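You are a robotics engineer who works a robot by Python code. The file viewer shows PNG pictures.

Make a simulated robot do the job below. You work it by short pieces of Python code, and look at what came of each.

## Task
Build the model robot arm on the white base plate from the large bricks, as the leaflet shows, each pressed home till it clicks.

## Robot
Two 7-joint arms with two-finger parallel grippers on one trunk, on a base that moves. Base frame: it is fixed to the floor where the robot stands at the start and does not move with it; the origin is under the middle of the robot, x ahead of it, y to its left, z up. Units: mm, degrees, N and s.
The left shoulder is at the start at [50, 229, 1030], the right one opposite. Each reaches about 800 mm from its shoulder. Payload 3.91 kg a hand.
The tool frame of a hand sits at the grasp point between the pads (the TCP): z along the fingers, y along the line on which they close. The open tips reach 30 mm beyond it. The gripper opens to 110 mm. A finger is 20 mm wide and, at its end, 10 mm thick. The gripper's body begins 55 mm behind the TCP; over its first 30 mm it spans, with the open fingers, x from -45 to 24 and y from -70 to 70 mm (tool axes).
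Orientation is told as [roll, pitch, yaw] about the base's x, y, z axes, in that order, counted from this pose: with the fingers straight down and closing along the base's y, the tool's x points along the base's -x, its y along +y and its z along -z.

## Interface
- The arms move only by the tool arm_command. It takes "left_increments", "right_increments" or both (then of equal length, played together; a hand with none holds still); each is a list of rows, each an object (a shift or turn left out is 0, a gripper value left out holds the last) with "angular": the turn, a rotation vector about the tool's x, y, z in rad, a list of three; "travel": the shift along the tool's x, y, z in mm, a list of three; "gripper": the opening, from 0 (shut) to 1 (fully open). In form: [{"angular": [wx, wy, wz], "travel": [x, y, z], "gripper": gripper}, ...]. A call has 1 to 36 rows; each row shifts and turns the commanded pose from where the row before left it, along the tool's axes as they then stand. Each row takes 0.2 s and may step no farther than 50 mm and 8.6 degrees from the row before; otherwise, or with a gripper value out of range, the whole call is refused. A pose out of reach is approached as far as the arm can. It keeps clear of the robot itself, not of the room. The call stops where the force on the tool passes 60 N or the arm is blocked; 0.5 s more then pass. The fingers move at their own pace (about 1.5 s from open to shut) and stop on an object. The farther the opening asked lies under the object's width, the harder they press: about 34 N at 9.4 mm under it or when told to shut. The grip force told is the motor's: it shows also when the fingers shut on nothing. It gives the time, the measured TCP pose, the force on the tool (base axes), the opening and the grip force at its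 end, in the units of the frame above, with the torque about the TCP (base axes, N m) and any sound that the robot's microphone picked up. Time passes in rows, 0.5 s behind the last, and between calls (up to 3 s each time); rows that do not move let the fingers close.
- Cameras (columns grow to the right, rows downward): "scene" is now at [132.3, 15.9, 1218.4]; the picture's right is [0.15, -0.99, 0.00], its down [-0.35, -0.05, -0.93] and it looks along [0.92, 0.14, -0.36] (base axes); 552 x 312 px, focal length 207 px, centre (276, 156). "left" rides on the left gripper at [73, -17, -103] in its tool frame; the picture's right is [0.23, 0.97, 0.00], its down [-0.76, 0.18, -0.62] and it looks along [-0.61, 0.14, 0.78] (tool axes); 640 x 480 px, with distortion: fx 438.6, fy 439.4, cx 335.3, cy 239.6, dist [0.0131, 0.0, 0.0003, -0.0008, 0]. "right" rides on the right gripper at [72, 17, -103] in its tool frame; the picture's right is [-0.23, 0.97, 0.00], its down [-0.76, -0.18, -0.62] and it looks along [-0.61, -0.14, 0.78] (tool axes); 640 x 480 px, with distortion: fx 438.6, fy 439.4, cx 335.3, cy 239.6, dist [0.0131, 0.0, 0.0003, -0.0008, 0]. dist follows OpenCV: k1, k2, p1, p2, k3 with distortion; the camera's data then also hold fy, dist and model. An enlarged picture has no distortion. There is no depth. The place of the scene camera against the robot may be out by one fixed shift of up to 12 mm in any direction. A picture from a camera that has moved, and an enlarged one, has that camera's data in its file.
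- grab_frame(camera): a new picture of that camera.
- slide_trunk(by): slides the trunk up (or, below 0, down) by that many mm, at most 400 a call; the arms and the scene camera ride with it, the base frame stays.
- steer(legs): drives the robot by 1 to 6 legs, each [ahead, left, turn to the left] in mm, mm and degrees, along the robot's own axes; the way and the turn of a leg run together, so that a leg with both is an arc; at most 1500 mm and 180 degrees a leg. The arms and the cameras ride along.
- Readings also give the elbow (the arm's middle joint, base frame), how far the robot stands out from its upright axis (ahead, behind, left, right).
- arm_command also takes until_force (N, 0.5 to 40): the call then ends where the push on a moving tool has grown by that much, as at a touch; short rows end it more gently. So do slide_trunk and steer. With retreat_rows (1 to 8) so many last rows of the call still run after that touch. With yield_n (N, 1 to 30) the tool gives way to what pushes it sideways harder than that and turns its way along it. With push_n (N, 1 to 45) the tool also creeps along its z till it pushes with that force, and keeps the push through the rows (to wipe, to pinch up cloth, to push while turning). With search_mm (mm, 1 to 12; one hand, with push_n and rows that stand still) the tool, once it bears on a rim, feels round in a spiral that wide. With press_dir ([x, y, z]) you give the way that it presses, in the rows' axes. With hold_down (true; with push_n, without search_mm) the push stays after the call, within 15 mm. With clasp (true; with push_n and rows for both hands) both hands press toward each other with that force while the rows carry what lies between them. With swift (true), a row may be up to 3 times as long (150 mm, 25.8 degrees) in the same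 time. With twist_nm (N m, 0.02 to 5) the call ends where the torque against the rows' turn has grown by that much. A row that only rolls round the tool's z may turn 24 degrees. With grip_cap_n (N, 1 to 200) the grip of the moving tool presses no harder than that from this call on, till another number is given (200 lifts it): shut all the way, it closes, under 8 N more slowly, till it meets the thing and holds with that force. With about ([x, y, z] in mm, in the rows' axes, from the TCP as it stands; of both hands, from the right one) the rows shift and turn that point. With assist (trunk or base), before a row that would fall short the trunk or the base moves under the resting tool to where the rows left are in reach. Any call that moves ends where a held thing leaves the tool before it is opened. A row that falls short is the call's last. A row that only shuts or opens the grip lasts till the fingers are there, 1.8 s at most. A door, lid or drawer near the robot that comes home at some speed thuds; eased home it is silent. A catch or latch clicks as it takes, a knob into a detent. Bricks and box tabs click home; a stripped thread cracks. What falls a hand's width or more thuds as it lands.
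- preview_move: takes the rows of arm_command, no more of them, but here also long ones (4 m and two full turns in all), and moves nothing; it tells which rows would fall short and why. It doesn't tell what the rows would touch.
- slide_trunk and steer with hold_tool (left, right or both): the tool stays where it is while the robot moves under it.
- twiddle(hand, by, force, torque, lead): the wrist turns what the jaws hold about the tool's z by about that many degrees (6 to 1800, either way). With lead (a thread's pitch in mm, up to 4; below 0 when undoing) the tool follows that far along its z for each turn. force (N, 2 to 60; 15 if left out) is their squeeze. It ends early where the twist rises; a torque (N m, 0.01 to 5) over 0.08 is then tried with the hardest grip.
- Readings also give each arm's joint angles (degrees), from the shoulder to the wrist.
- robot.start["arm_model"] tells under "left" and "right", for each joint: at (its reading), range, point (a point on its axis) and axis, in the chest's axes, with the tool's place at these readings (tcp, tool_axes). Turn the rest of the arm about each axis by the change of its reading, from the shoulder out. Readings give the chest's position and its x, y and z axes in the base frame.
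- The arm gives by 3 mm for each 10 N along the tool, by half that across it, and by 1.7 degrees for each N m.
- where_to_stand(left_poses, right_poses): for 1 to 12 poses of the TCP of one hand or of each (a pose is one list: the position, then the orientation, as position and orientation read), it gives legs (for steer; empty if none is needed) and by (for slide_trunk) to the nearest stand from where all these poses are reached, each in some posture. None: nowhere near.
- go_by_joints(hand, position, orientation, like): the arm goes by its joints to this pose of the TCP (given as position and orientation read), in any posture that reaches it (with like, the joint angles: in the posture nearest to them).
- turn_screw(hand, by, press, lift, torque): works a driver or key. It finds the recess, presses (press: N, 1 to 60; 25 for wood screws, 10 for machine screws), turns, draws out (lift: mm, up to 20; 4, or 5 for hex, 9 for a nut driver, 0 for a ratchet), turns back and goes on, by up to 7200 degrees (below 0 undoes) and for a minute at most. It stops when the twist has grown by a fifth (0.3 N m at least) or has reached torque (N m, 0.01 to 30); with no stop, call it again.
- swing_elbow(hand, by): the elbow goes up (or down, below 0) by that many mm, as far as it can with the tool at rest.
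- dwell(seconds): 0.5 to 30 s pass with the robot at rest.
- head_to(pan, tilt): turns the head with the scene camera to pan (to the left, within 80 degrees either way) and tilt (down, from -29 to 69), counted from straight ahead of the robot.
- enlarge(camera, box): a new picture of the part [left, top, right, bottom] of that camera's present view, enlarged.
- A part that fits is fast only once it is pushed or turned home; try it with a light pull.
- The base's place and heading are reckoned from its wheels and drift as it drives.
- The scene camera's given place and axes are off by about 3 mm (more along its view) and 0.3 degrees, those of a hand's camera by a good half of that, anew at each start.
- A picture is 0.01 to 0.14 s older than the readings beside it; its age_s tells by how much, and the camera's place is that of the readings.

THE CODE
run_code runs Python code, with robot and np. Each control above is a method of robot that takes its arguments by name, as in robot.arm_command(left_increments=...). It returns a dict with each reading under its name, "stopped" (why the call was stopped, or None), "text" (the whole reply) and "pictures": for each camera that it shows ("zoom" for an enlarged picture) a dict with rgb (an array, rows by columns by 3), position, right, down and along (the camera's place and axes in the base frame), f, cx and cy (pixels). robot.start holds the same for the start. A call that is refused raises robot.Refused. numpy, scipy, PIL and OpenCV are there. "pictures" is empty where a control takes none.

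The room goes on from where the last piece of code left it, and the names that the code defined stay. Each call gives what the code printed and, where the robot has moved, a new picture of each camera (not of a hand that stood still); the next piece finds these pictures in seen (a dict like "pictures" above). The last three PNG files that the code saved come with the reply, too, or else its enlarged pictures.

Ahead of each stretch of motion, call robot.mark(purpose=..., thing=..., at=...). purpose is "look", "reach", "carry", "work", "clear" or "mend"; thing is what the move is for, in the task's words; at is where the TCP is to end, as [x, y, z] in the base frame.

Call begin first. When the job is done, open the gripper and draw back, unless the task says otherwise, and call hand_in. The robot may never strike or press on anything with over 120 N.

Request:
begin()

```text
The code runs in /workdir/runs/start0.
t: 0.0
left_position: [444.9, 209.2, 1078.2]
left_orientation: [0.0, -0.1, 0.1]
left_contact_force: [-0.7, -0.3, -0.5]
left_moment: [0.02, 0.0, 0.0]
left_finger_gap: 110.0
left_grasp_force: 0.1
left_joint angles: [114.3, 41.0, -80.2, 89.4, 109.8, -115.2, 54.5]
left_elbow: [273.9, 417.4, 1133.2]
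right_position: [322.2, -140.8, 1058.1]
right_orientation: [0.0, 0.0, 0.0]
right_contact_force: [-0.1, -0.6, 0.5]
right_moment: [0.02, 0.02, 0.0]
right_finger_gap: 109.9
right_grasp_force: 0.0
right_joint angles: [106.6, 38.3, -64.2, 115.4, -60.2, 115.2, -93.0]
right_elbow: [292.2, -408.2, 1110.1]
trunk travel left (down, up): [-250.0, 253.0]
robot x, y, heading: [0.3, -0.1, 0.1]
stands out: [493.0, 295.0, 485.0, 476.0]
chest position: [0.6, 1.4, 1029.5]
chest axes: [[1.0, 0.0, 0.0], [0.0, 1.0, 0.0], [0.0, 0.0, 1.0]]
head pan, tilt: [8.8, 20.8]
at 0 s; pictures: scene, right, left
```

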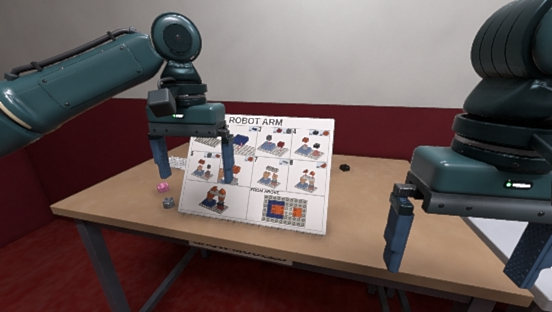

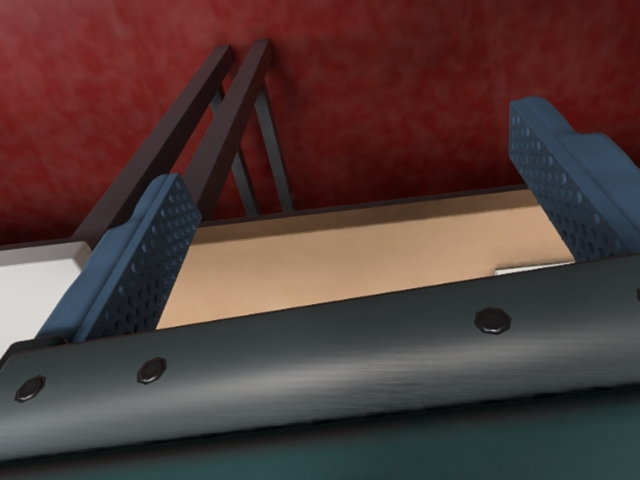

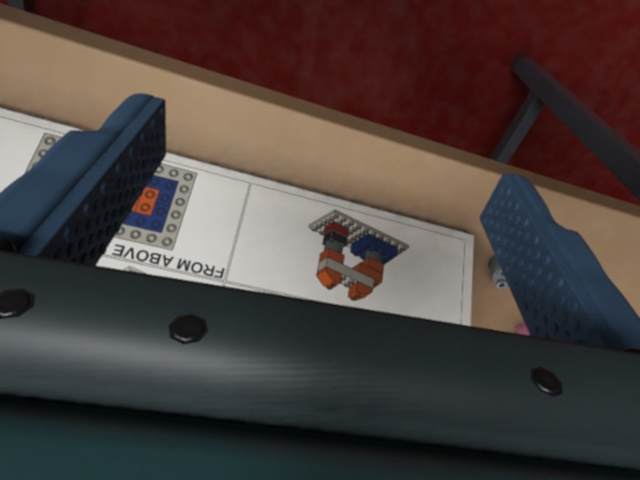

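```python
from PIL import Image
import cv2, json
def save(rgb,name,scale=1):
    im=Image.fromarray(np.asarray(rgb).astype('uint8'))
    if scale!=1: im=im.resize((int(im.width*scale),int(im.height*scale)),Image.LANCZOS)
    im.save(name)
r=robot.enlarge(camera="scene",box=[175,108,340,240])
print(r['text'])
z=r['pictures']['zoom']; print(z['rgb'].shape,{k:v for k,v in z.items() if k!='rgb'})
save(z['rgb'],'a.png')
print(robot.start.keys())
print(robot.start['arm_model'])
```

```text
2.36 times; it has an f, cx and cy of its own
(312, 552, 3) {'position': array([ 132.3,   15.9, 1218.4]), 'right': array([ 0.1525, -0.9883,  0.    ]), 'down': array([-0.3516, -0.0542, -0.9346]), 'along': array([ 0.9237,  0.1425, -0.3557]), 'f': 489.3, 'cx': 319.7, 'cy': 113.5, 'age_s': 0.018}
dict_keys(['stopped', 'text', 't', 'left_position', 'left_orientation', 'left_contact_force', 'left_moment', 'left_finger_gap', 'left_grasp_force', 'left_joint angles', 'left_elbow', 'right_position', 'right_orientation', 'right_contact_force', 'right_moment', 'right_finger_gap', 'right_grasp_force', 'right_joint angles', 'right_elbow', 'trunk travel left (down, up)', 'robot x, y, heading', 'stands out', 'chest position', 'chest axes', 'head pan, tilt', 'pictures', 'arm_model'])
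{'left': {'at': [114.34, 40.97, -80.17, 89.36, 109.81, -115.17, 54.55], 'range': [[-66.0, 170.0], [-23.0, 147.0], [-147.0, 147.0], [2.0, 144.0], [-164.0, 164.0], [-115.0, 115.0], [-172.0, 172.0]], 'point': [[50.0, 164.6, 0.0], [50.0, 229.0, 0.0], [114.0, 290.0, 28.9], [273.6, 417.4, 104.9], [337.8, 359.9, 151.9], [445.1, 209.7, 238.6], [445.0, 209.7, 183.6]], 'axis': [[0.0, -1.0, 0.0], [-0.4121, 0.0, 0.9111], [-0.688, -0.6556, -0.3112], [0.508, -0.1289, -0.8516], [-0.5259, 0.7366, -0.4252], [-0.8139, -0.5809, 0.0004], [0.0003, 0.0002, 1.0]], 'slides': [False, False, False, False, False, False, False], 'tcp': [445.0, 209.6, 48.6], 'tool_axes': [[-1.0, -0.0011, 0.0003], [-0.0011, 1.0, -0.0002], [-0.0003, -0.0002, -1.0]]}, 'right': {'at': [106.6, 38.3, -64.17, 115.36, -60.18, 115.16, -93.02], 'range': [[-66.0, 170.0], [-23.0, 147.0], [-147.0, 147.0], [2.0, 144.0], [-164.0, 164.0], [-115.0, 115.0], [-172.0, 172.0]], 'point': [[50.0, -164.6, 0.0], [50.0, -229.0, 0.0], [119.9, -286.6, 20.9], [291.3, -407.0, 81.1], [313.1, -325.4, 130.9], [323.0, -141.0, 217.7], [323.0, -141.0, 162.7]], 'axis': [[0.0, -1.0, 0.0], [0.2858, 0.0, -0.9583], [0.752, -0.6198, 0.2242], [-0.516, -0.342, 0.7854], [0.0485, 0.9037, 0.4253], [-0.9986, 0.0534, 0.0004], [-0.0004, 0.0002, -1.0]], 'slides': [False, False, False, False, False, False, False], 'tcp': [322.9, -141.0, 27.7], 'tool_axes': [[-1.0, 0.0006, 0.0004], [0.0006, 1.0, 0.0002], [-0.0004, 0.0002, -1.0]]}}
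at 0 s; pictures: a.png
```

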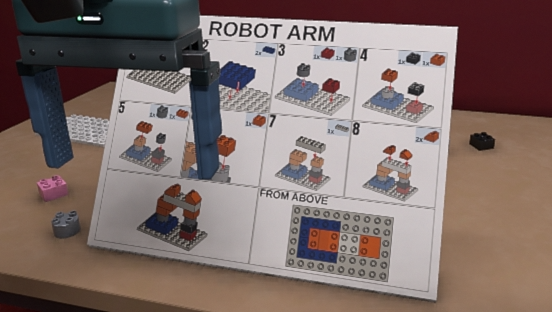

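```python
def zoom(cam,box,name,scale=2):
    r=robot.enlarge(camera=cam,box=box)
    z=r['pictures']['zoom']; save(z['rgb'],name,scale); print(r['text'],z['rgb'].shape); return z
zoom('scene',[245,122,337,174],'a.png')
zoom('scene',[245,152,337,204],'b.png')
zoom('scene',[245,185,337,237],'c.png')
```

```text
6.00 times; it has an f, cx and cy of its own (312, 552, 3)
6.00 times; it has an f, cx and cy of its own (312, 552, 3)
6.00 times; it has an f, cx and cy of its own (312, 552, 3)
at 0 s; pictures: a.png, b.png, c.png
```

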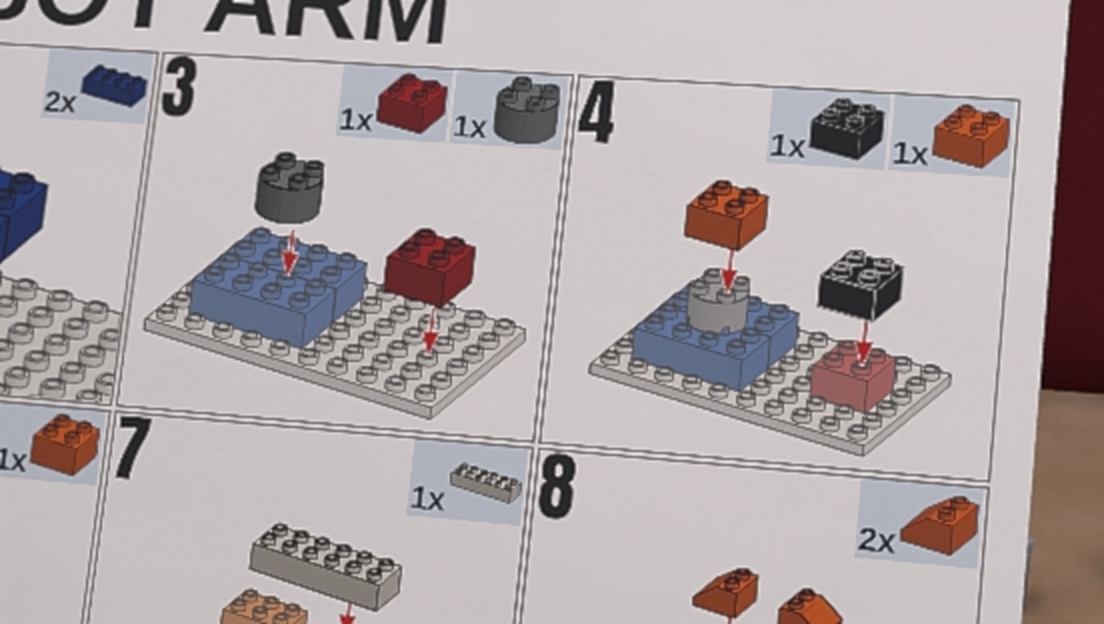

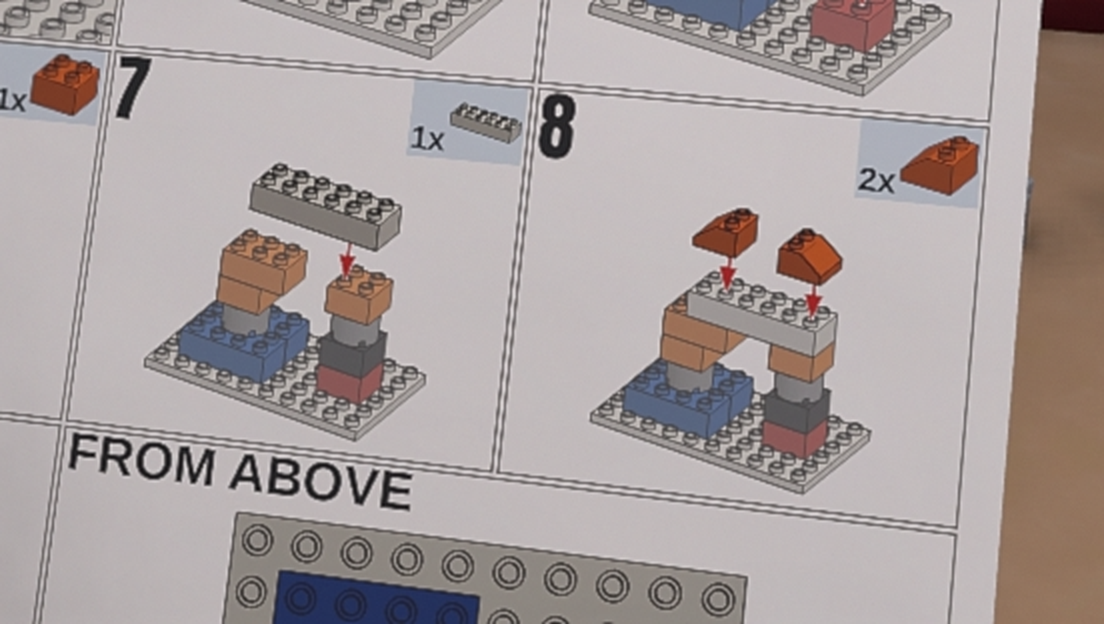

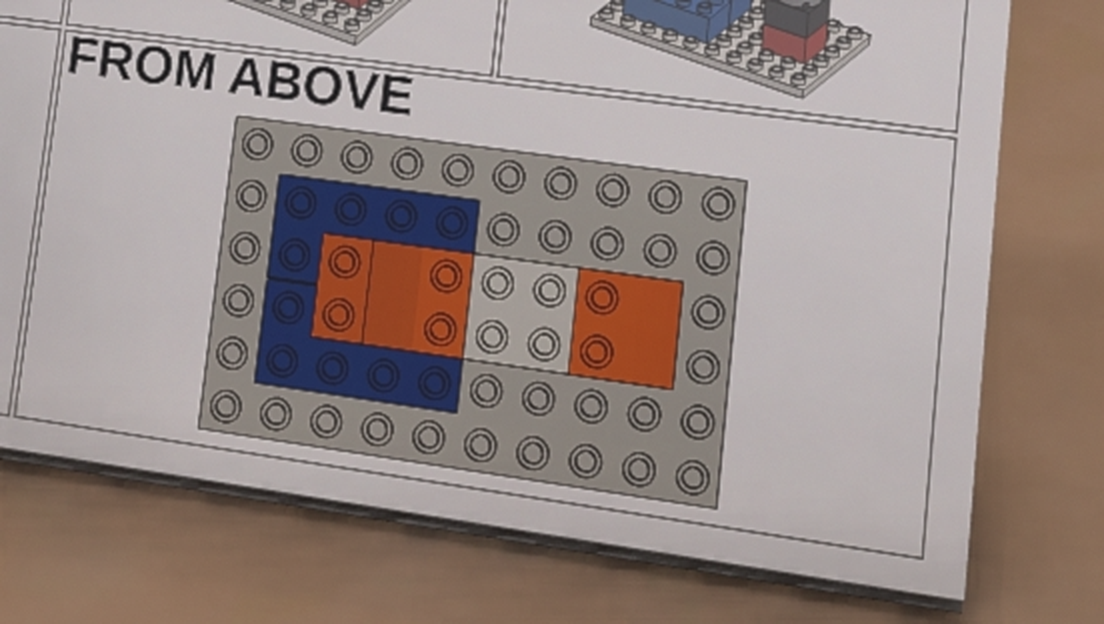

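```python
zoom('scene',[178,122,270,174],'a.png')
zoom('scene',[178,148,270,200],'b.png')
zoom('scene',[170,175,262,227],'c.png')
```

```text
6.00 times; it has an f, cx and cy of its own (312, 552, 3)
6.00 times; it has an f, cx and cy of its own (312, 552, 3)
6.00 times; it has an f, cx and cy of its own (312, 552, 3)
at 0 s; pictures: a.png, b.png, c.png
```

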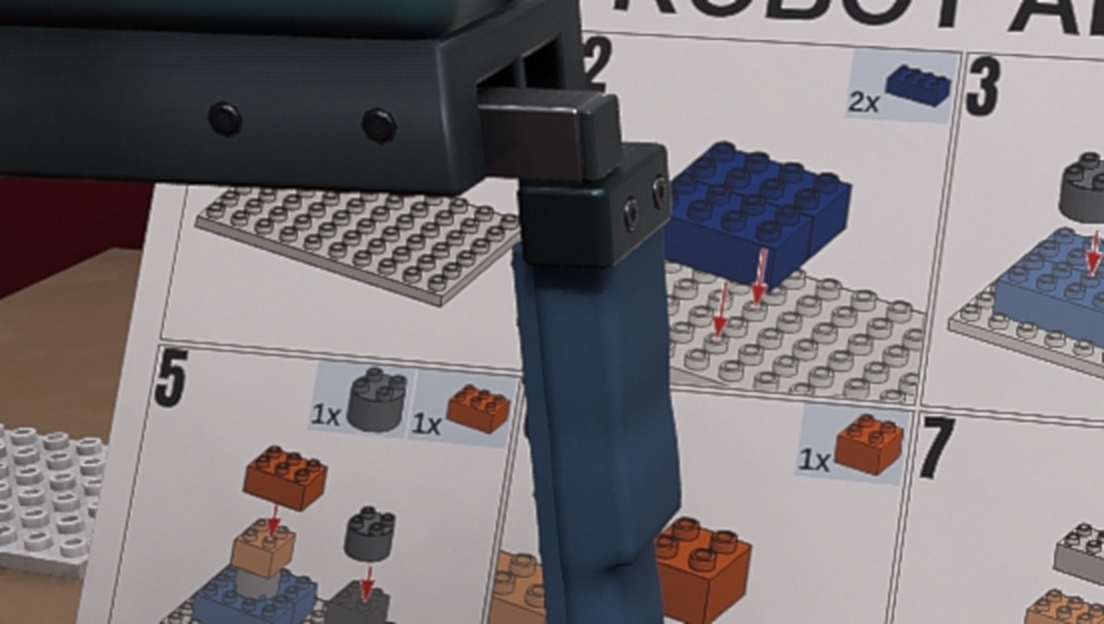

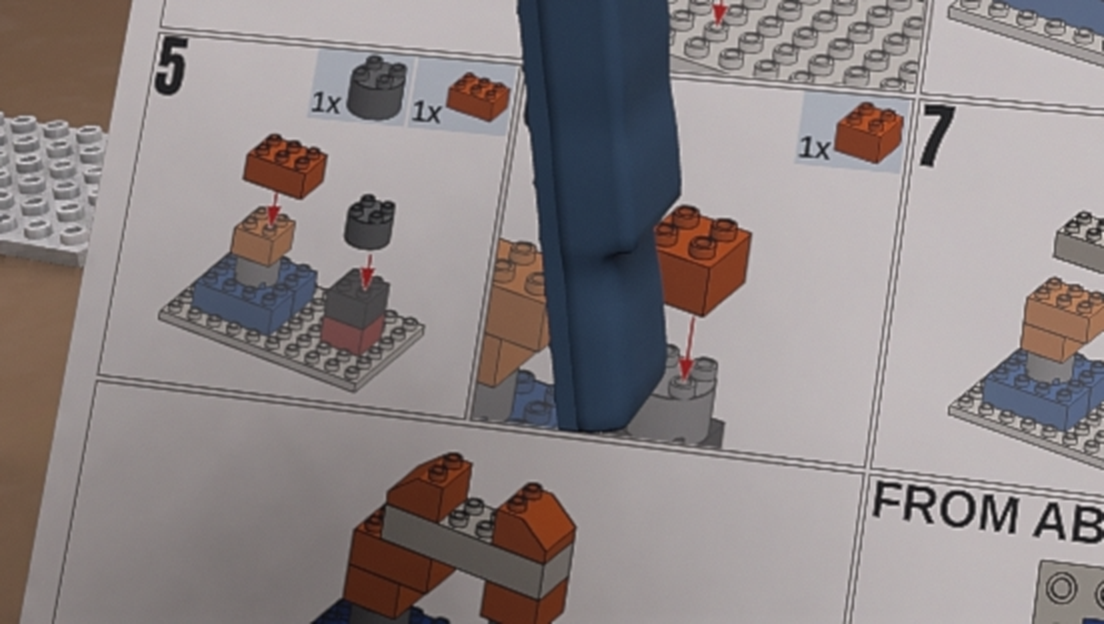

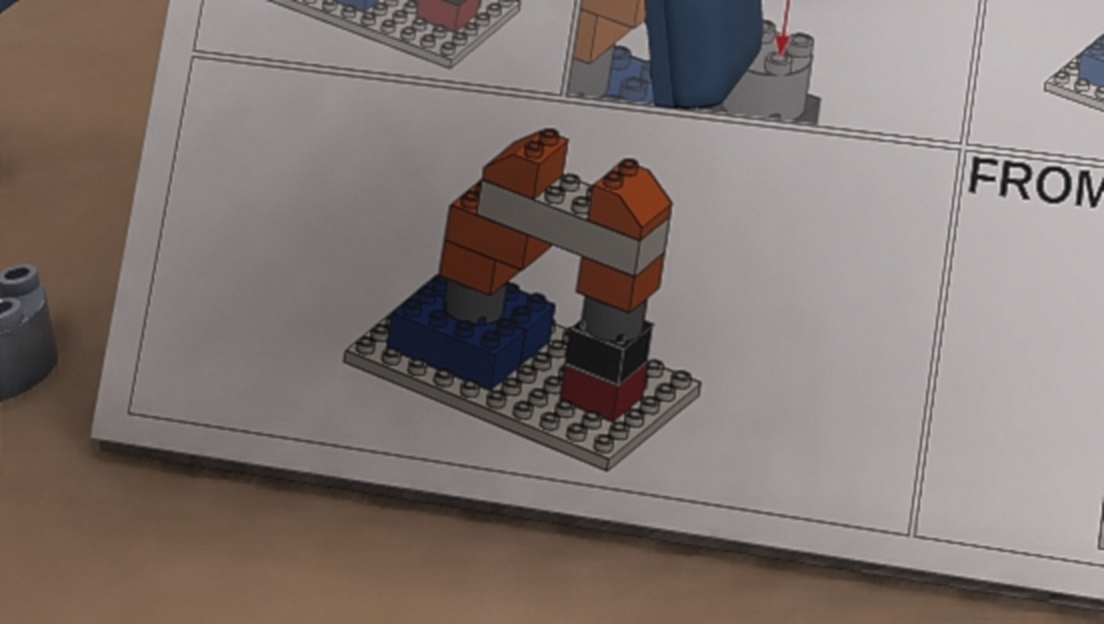

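```python
zoom('scene',[40,120,224,224],'a.png')
zoom('scene',[300,130,552,272],'b.png')
save(robot.start['pictures']['scene']['rgb'],'c.png',2.5)
```

```text
3.00 times; it has an f, cx and cy of its own (312, 552, 3)
2.19 times; it has an f, cx and cy of its own (312, 552, 3)
at 0 s; pictures: a.png, b.png, c.png
```

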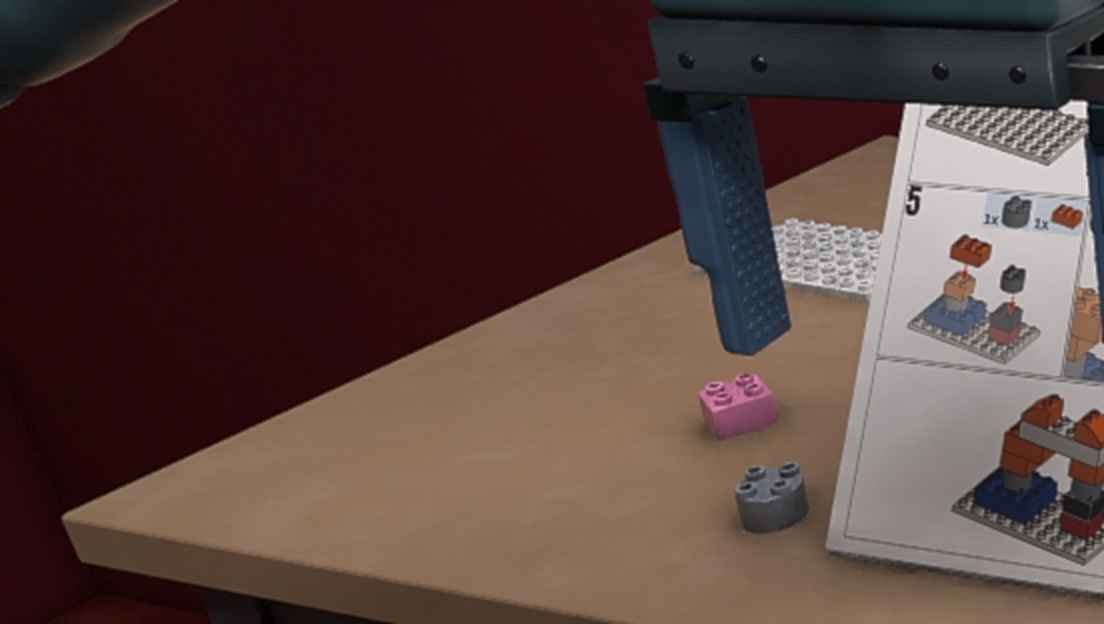

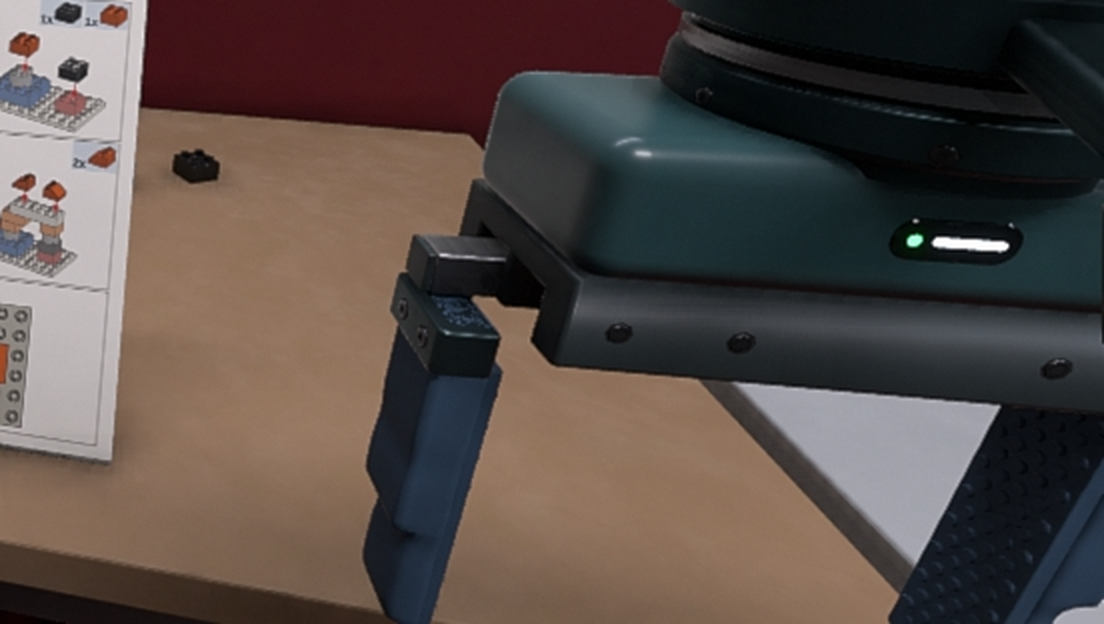

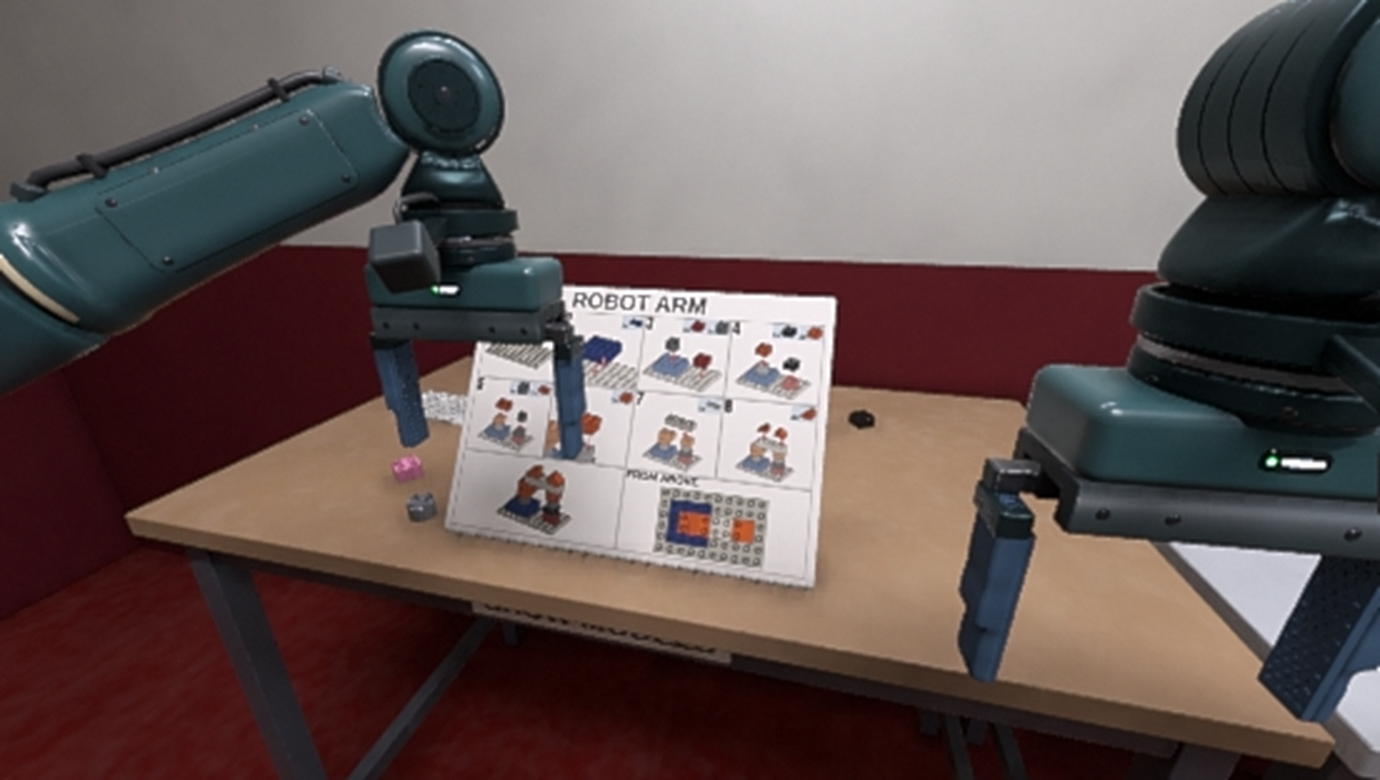

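```python
zoom('scene',[185,225,300,285],'a.png')
zoom('left',[400,150,640,400],'b.png')
```

```text
4.80 times; it has an f, cx and cy of its own (312, 552, 3)
1.93 times; it has an f, cx and cy of its own (480, 640, 3)
at 0 s; pictures: a.png, b.png
```

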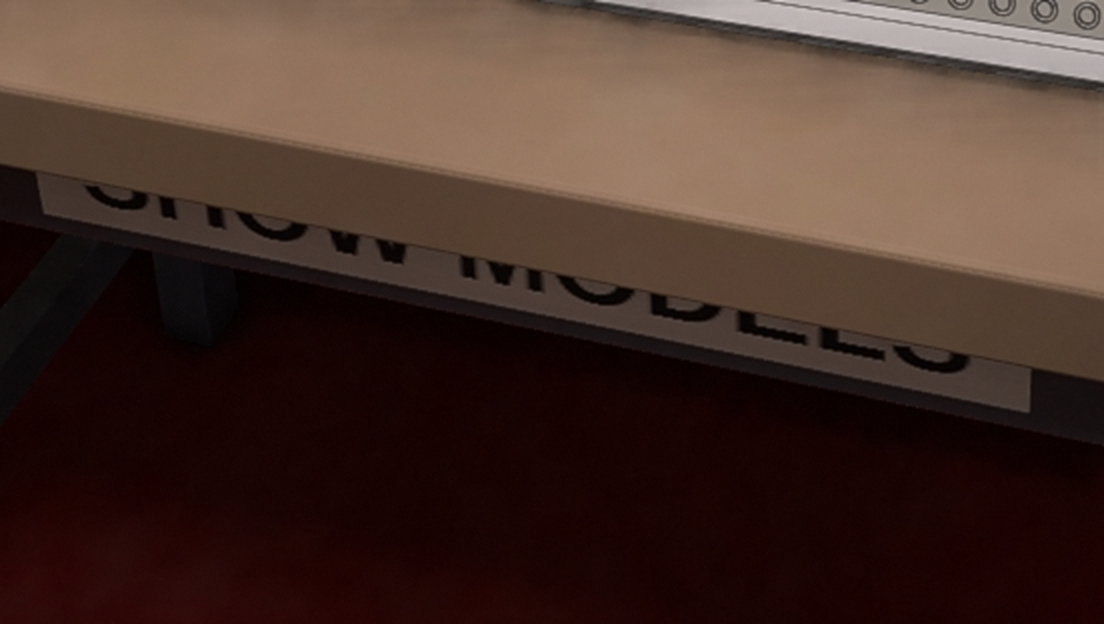

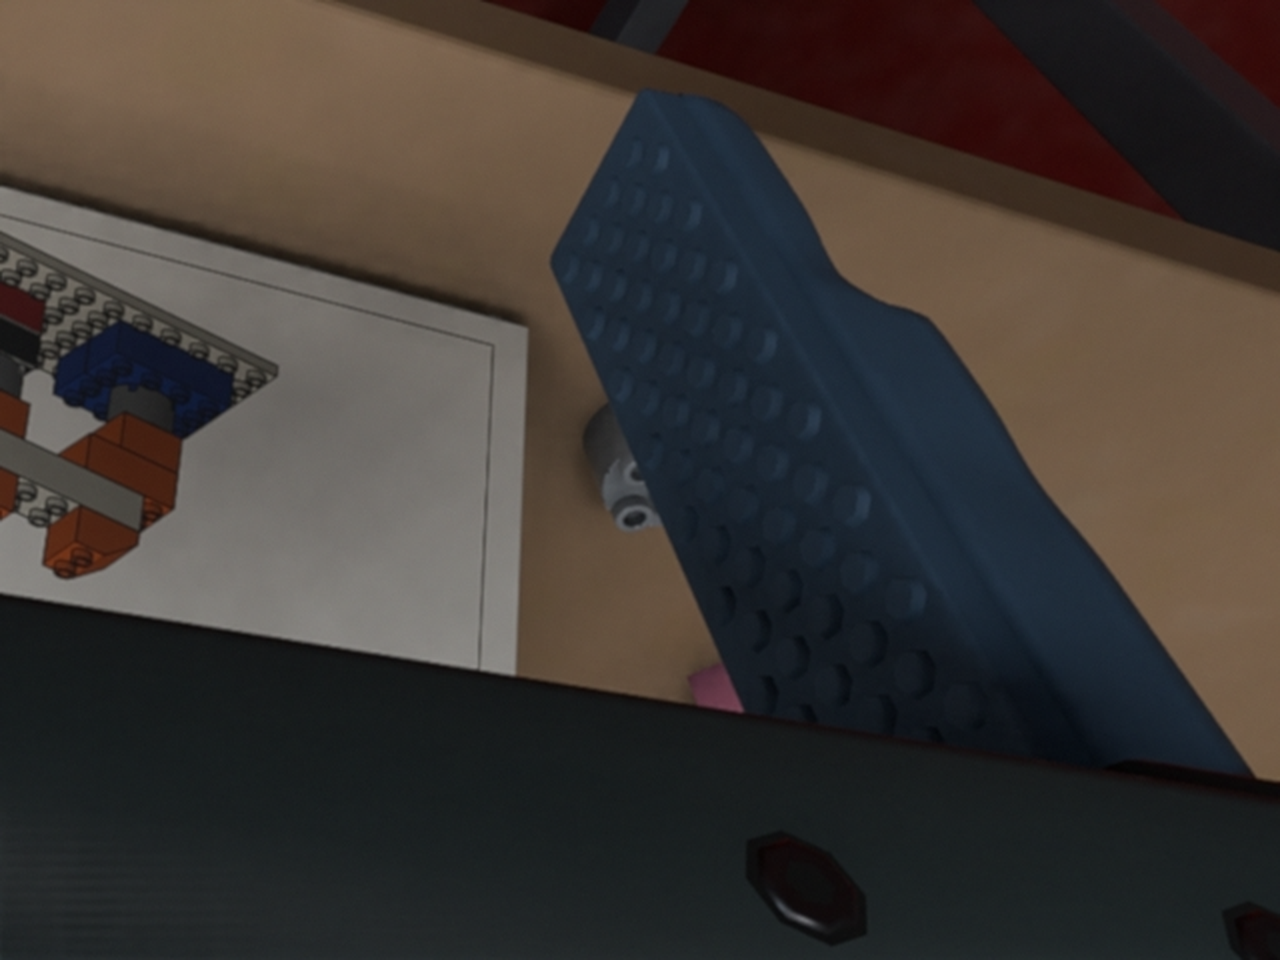

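```python
def ray(p,u,v):
    if 'dist' in p and p.get('dist') is not None:
        K=np.array([[p['f'],0,p['cx']],[0,p.get('fy',p['f']),p['cy']],[0,0,1]],float)
        x,y=cv2.undistortPoints(np.array([[[u,v]]],float),K,np.array(p['dist'],float))[0,0]
    else:
        x=(u-p['cx'])/p['f']; y=(v-p['cy'])/p['f']
    d=np.array(p['along'])+x*np.array(p['right'])+y*np.array(p['down'])
    return np.array(p['position'],float),d/np.linalg.norm(d)
def onz(p,u,v,z):
    o,d=ray(p,u,v); return o+d*(z-o[2])/d[2]
def tri(*obs):
    A=np.zeros((3,3));b=np.zeros(3);rs=[]
    for p,u,v in obs:
        o,d=ray(p,u,v);M=np.eye(3)-np.outer(d,d);A+=M;b+=M@o;rs.append((o,M))
    x=np.linalg.solve(A,b); return x,[np.linalg.norm(M@(x-o)) for o,M in rs]
def proj(p,X):
    X=np.atleast_2d(np.array(X,float))-np.array(p['position'])
    c=np.stack([X@np.array(p['right']),X@np.array(p['down']),X@np.array(p['along'])],1)
    x=c[:,0]/c[:,2];y=c[:,1]/c[:,2]
    if p.get('dist') is not None:
        k1,k2,p1,p2,k3=p['dist'];r2=x*x+y*y;k=1+k1*r2+k2*r2*r2+k3*r2**3
        x,y=x*k+2*p1*x*y+p2*(r2+2*x*x),y*k+p1*(r2+2*y*y)+2*p2*x*y
    return np.stack([p['cx']+p['f']*x,p['cy']+p.get('fy',p['f'])*y],1)
P=robot.start['pictures']
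print({k:v for k,v in P['left'].items() if k!='rgb'})
X,e=tri((P['scene'],170+93/12,175+438/12),(P['left'],474,235));print(X,e)
for nm,uv in dict(tableFL=(51.5,207),tableFR=(533,293),tableBL=(188,142.5),tableBR=(408,160),leafR=(325.5,235),round=(168.5,206),pink=(163,190),black=(345,170),plate=(185,169.5),plate2=(170,157)).items():
    print(nm,onz(P['scene'],*uv,X[2]).round())
```

```text
{'position': array([ 372.3,  191.7, 1181.5]), 'right': array([-0.2302,  0.9732,  0.001 ]), 'down': array([0.7624, 0.1796, 0.6217]), 'along': array([ 0.6048,  0.1438, -0.7833]), 'f': 438.6, 'cx': 335.3, 'cy': 239.6, 'fy': 439.4, 'dist': array([ 0.0131,  0.    ,  0.0003, -0.0008,  0.    ]), 'model': 'radial', 'age_s': 0.026}
[593.53440034 380.54765467 848.7519931 ] [np.float64(0.7028739926108575), np.float64(0.7028739926106263)]
tableFL [556. 774. 849.]
tableFR [ 466. -409.  849.]
tableBL [1238.  726.  849.]
tableBR [1135. -467.  849.]
leafR [561. -44. 849.]
round [615. 424. 849.]
pink [700. 505. 849.]
black [ 971. -152.  849.]
plate [872. 525. 849.]
plate2 [998. 681. 849.]
at 0 s; pictures: none, as the robot has not moved
```

```python
robot.mark(purpose="look",thing="bricks and white base plate",at=[322,-141,1058])
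r=robot.head_to(pan=-55,tilt=25);print(r['text'])
```

```text
t: 1.7
left_position: [444.9, 209.2, 1078.2]
left_orientation: [0.0, -0.1, 0.1]
left_contact_force: [0.2, 0.4, -0.3]
left_moment: [0.02, 0.01, 0.05]
left_finger_gap: 110.0
left_grasp_force: 0.0
left_joint angles: [114.3, 41.0, -80.2, 89.4, 109.8, -115.2, 54.5]
left_elbow: [273.9, 417.4, 1133.2]
right_position: [322.2, -140.8, 1058.1]
right_orientation: [0.0, 0.0, 0.0]
right_contact_force: [1.0, -0.5, -0.7]
right_moment: [0.01, -0.01, -0.01]
right_finger_gap: 109.9
right_grasp_force: 0.0
right_joint angles: [106.6, 38.3, -64.2, 115.4, -60.2, 115.2, -93.0]
right_elbow: [292.2, -408.2, 1110.1]
trunk travel left (down, up): [-250.0, 253.0]
robot x, y, heading: [0.3, -0.1, 0.1]
stands out: [493.0, 295.0, 485.0, 476.0]
chest position: [0.6, 1.4, 1029.5]
chest axes: [[1.0, 0.0, 0.0], [0.0, 1.0, 0.0], [0.0, 0.0, 1.0]]
head pan, tilt: [-54.9, 25.0]
at 2 s; pictures: scene
```

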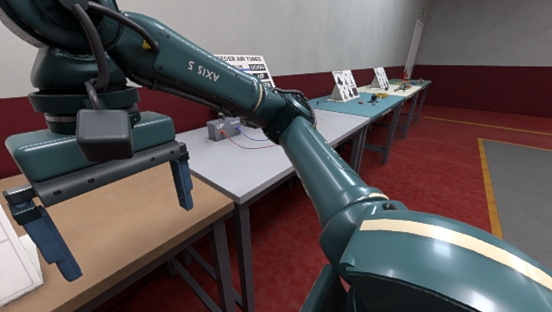

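```python
robot.mark(purpose="look",thing="bricks and white base plate",at=[445,209,1328])
r=robot.head_to(pan=18,tilt=35)
r=robot.slide_trunk(by=250);print(r['text'])
p=robot.grab_frame(camera='scene')['pictures']['scene']; save(p['rgb'],'a.png',2.5); S1=p
```

```text
t: 6.9
left_position: [445.2, 209.4, 1327.4]
left_orientation: [0.0, -0.1, 0.1]
left_contact_force: [-0.6, 0.3, -0.5]
left_moment: [-0.02, -0.02, -0.03]
left_finger_gap: 110.0
left_grasp_force: 0.2
left_joint angles: [114.4, 41.0, -80.4, 89.4, 109.8, -115.0, 54.5]
left_elbow: [275.8, 417.5, 1385.4]
right_position: [322.8, -141.2, 1306.2]
right_orientation: [0.0, 0.0, 0.0]
right_contact_force: [-1.2, 0.3, 0.1]
right_moment: [0.04, 0.02, 0.03]
right_finger_gap: 109.9
right_grasp_force: 0.1
right_joint angles: [106.6, 38.3, -64.3, 115.4, -60.2, 115.0, -93.1]
right_elbow: [289.1, -404.8, 1360.9]
trunk travel left (down, up): [-500.0, 3.0]
robot x, y, heading: [0.3, -0.1, 0.1]
stands out: [492.0, 295.0, 484.0, 476.0]
chest position: [-0.2, 0.1, 1279.1]
chest axes: [[1.0, 0.0, 0.0003], [0.0, 1.0, 0.0001], [-0.0003, -0.0001, 1.0]]
head pan, tilt: [18.0, 35.1]
at 7 s; pictures: scene, right, left, a.png
```

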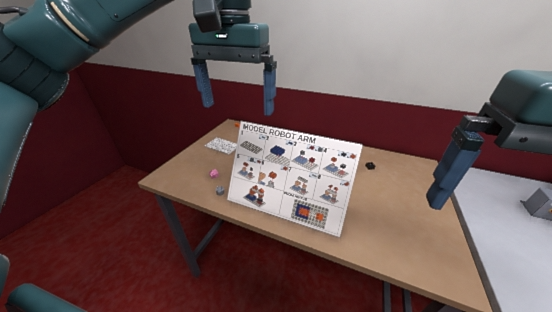

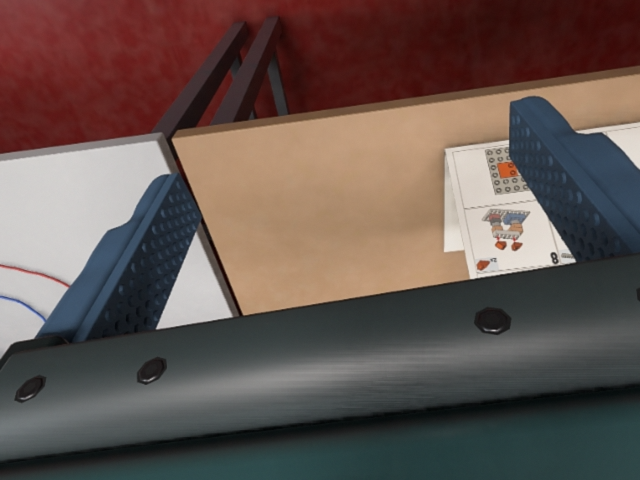

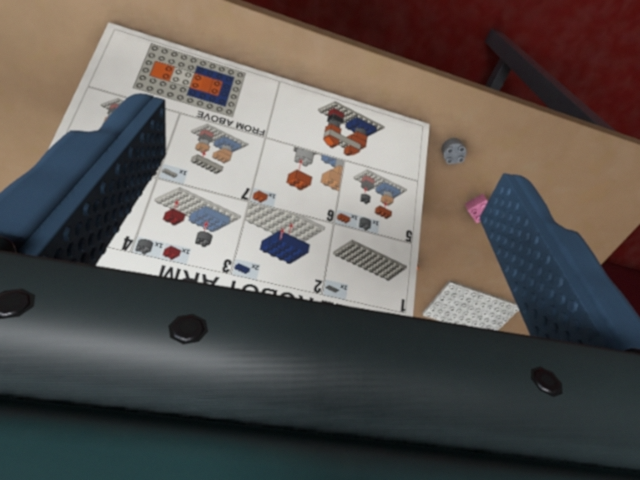

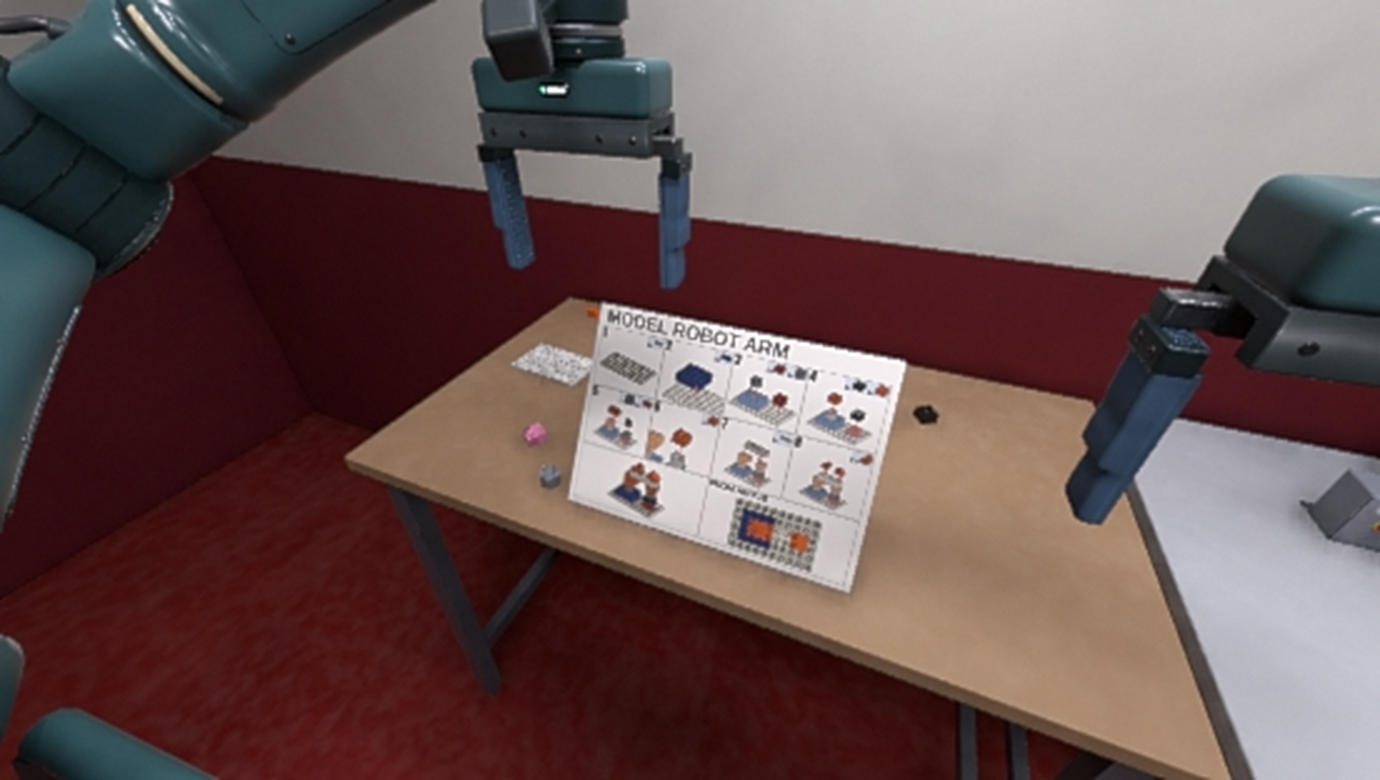

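```python
for nm,uv in dict(corner=(126,165),wall2=(0,242),wall3=(60,202),wallback=(150,171),legFL=(197,277)).items():
    print(nm,onz(S1,*uv,0).round())
for nm,uv in dict(tableFL=(138,183),tableBL=(228,119),tableBR=(438,160),pl1=(204.5,145.5),pl2=(217,137.5),pl3=(229,154),orange=(237,126),black=(370.5,167),round=(219.5,192)).items():
    print(nm,onz(S1,*uv,849).round())
zoom('scene',[200,115,292,167],'a.png')
zoom('left',[230,110,430,320],'b.png')
print(tri((S1,241,121),(seen['left'],413,318)))
```

```text
corner [1378. 2239.    0.]
wall2 [ 343. 2313.    0.]
wall3 [ 761. 2330.    0.]
wallback [1377. 1894.    0.]
legFL [590. 732.   0.]
tableFL [559. 783. 849.]
tableBL [1238.  730.  849.]
tableBR [1137. -468.  849.]
pl1 [901. 687. 849.]
pl2 [998. 669. 849.]
pl3 [870. 523. 849.]
orange [1163.  626.  849.]
black [ 977. -153.  849.]
round [618. 429. 849.]
6.00 times; it has an f, cx and cy of its own (312, 552, 3)
2.29 times; it has an f, cx and cy of its own (480, 640, 3)
(array([ 670.9045514 ,  333.86133579, 1148.14808789]), [np.float64(5.78362270594104), np.float64(5.78362270594103)])
at 7 s; pictures: a.png, b.png
```

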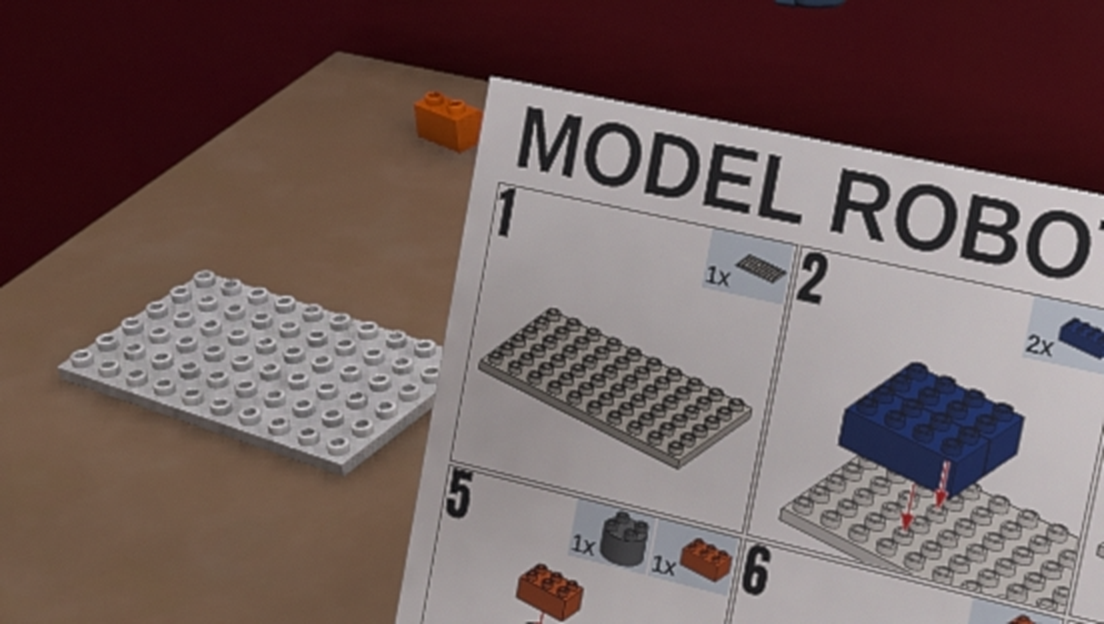

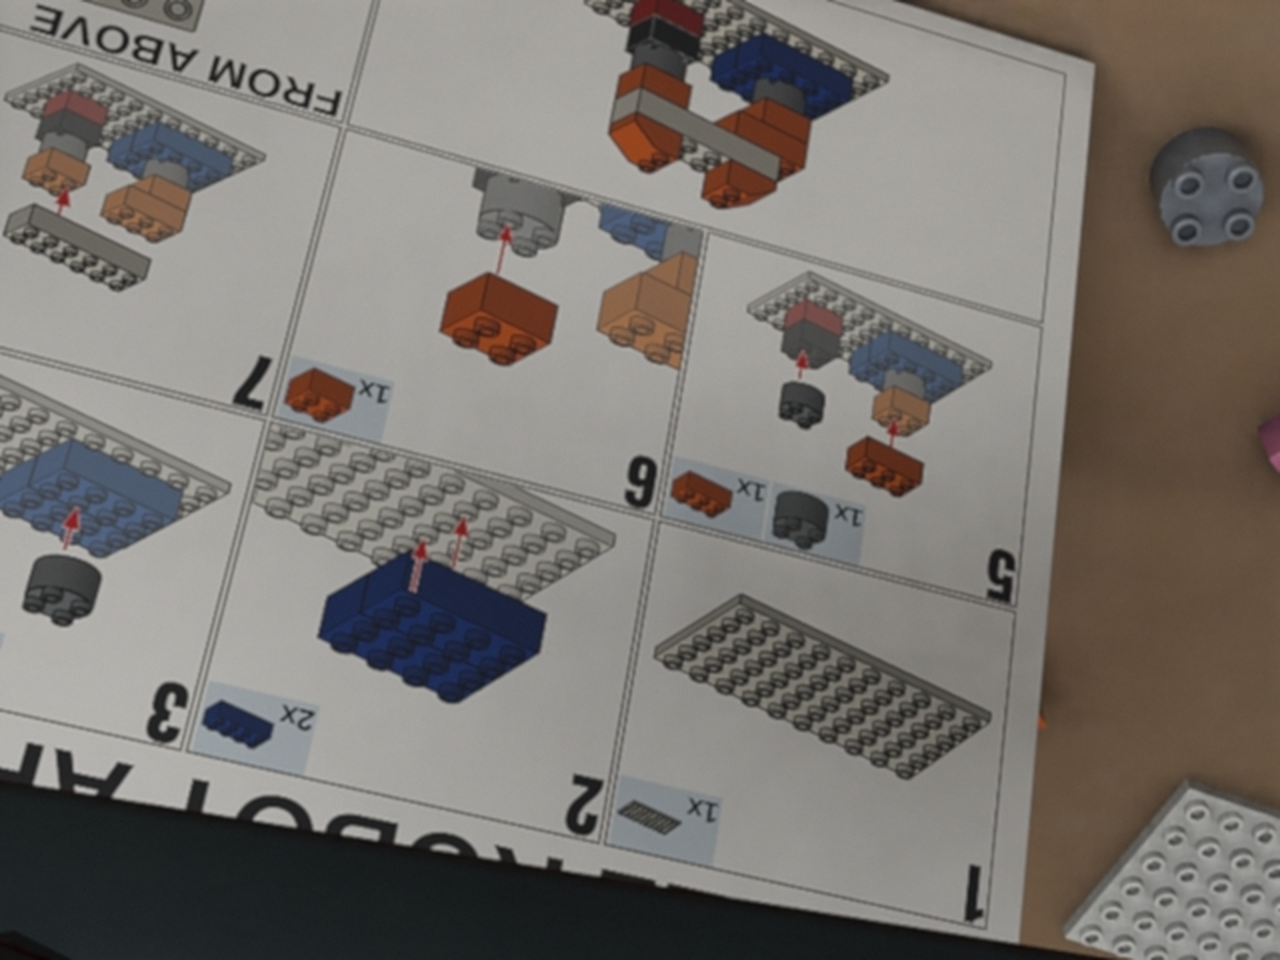

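```python
robot.mark(purpose="look",thing="floor beside the table",at=[445,209,1328])
r=robot.head_to(pan=78,tilt=50)
p=robot.grab_frame(camera='scene')['pictures']['scene']; save(p['rgb'],'a.png',2.5); S2=p
```

```text
at 9 s; pictures: scene, a.png
```

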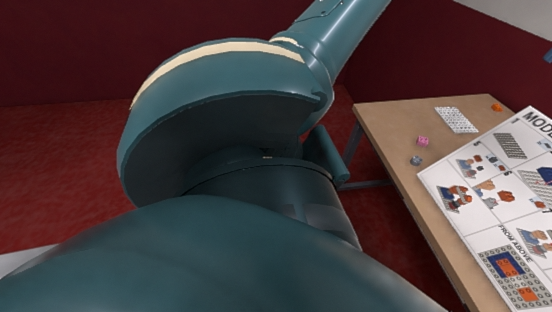

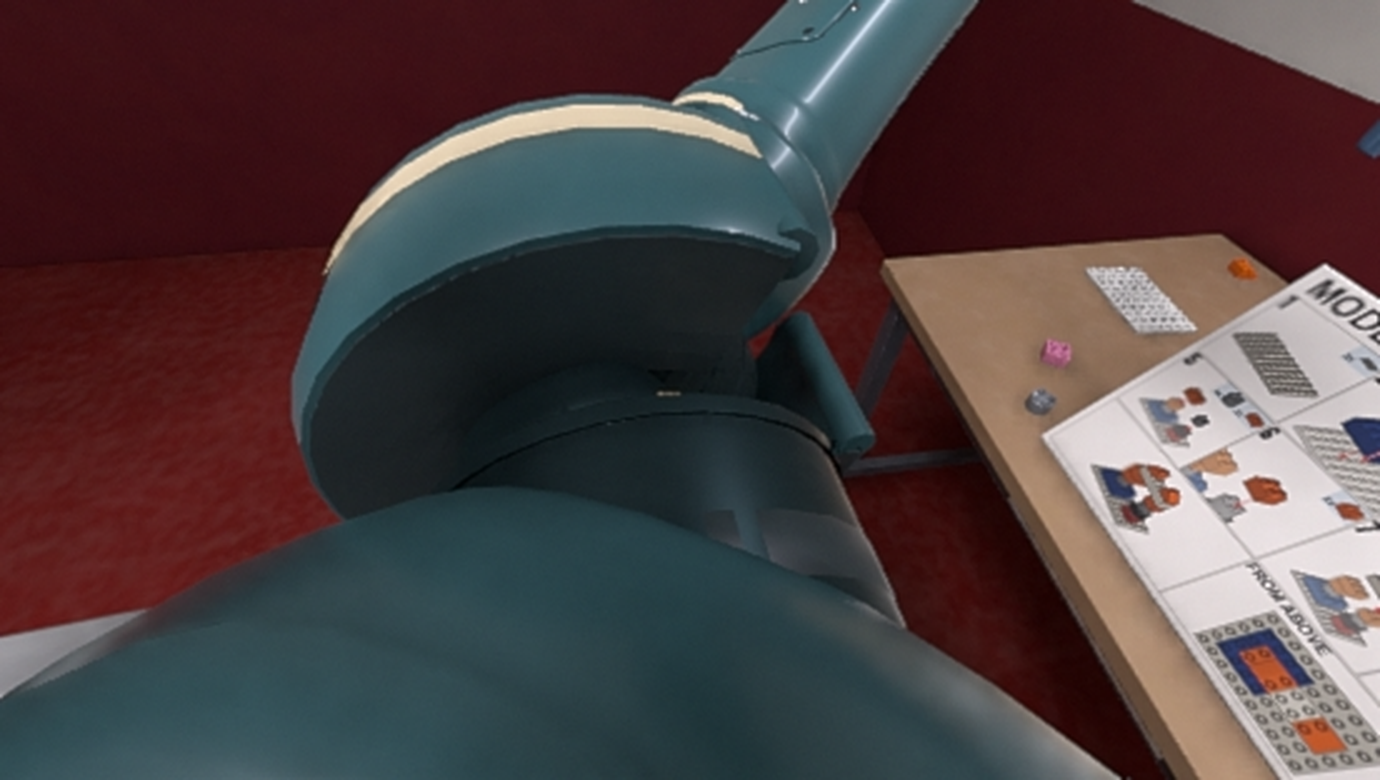

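```python
print({k:v for k,v in S2.items() if k!='rgb'})
for uv in [(0,255),(58,244),(0,277)]:
    print([onz(S2,*uv,z).round() for z in (0,300,850,1200)])
for uv in [(0,107),(130,100),(344,85)]:
    print(onz(S2,*uv,0).round())
zoom('scene',[0,200,150,290],'a.png')
```

```text
{'position': array([  47.1,   82.8, 1417.6]), 'right': array([ 0.9778, -0.2097,  0.    ]), 'down': array([-0.1606, -0.749 , -0.6428]), 'along': array([ 0.1348,  0.6285, -0.7661]), 'f': 207.0, 'cx': 276.0, 'cy': 156.0, 'age_s': 0.037}
[array([-1598.,   809.,     0.]), array([-1250.,   655.,   300.]), array([-612.,  374.,  850.]), array([-205.,  194., 1200.])]
[array([-1267.,   807.,     0.]), array([-989.,  654.,  300.]), array([-479.,  373.,  850.]), array([-155.,  194., 1200.])]
[array([-1521.,   667.,     0.]), array([-1189.,   543.,   300.]), array([-581.,  317.,  850.]), array([-194.,  172., 1200.])]
[-2564.  2589.     0.]
[-1177.  2426.     0.]
[1375. 2204.    0.]
3.47 times; it has an f, cx and cy of its own (312, 552, 3)
at 9 s; pictures: a.png
```

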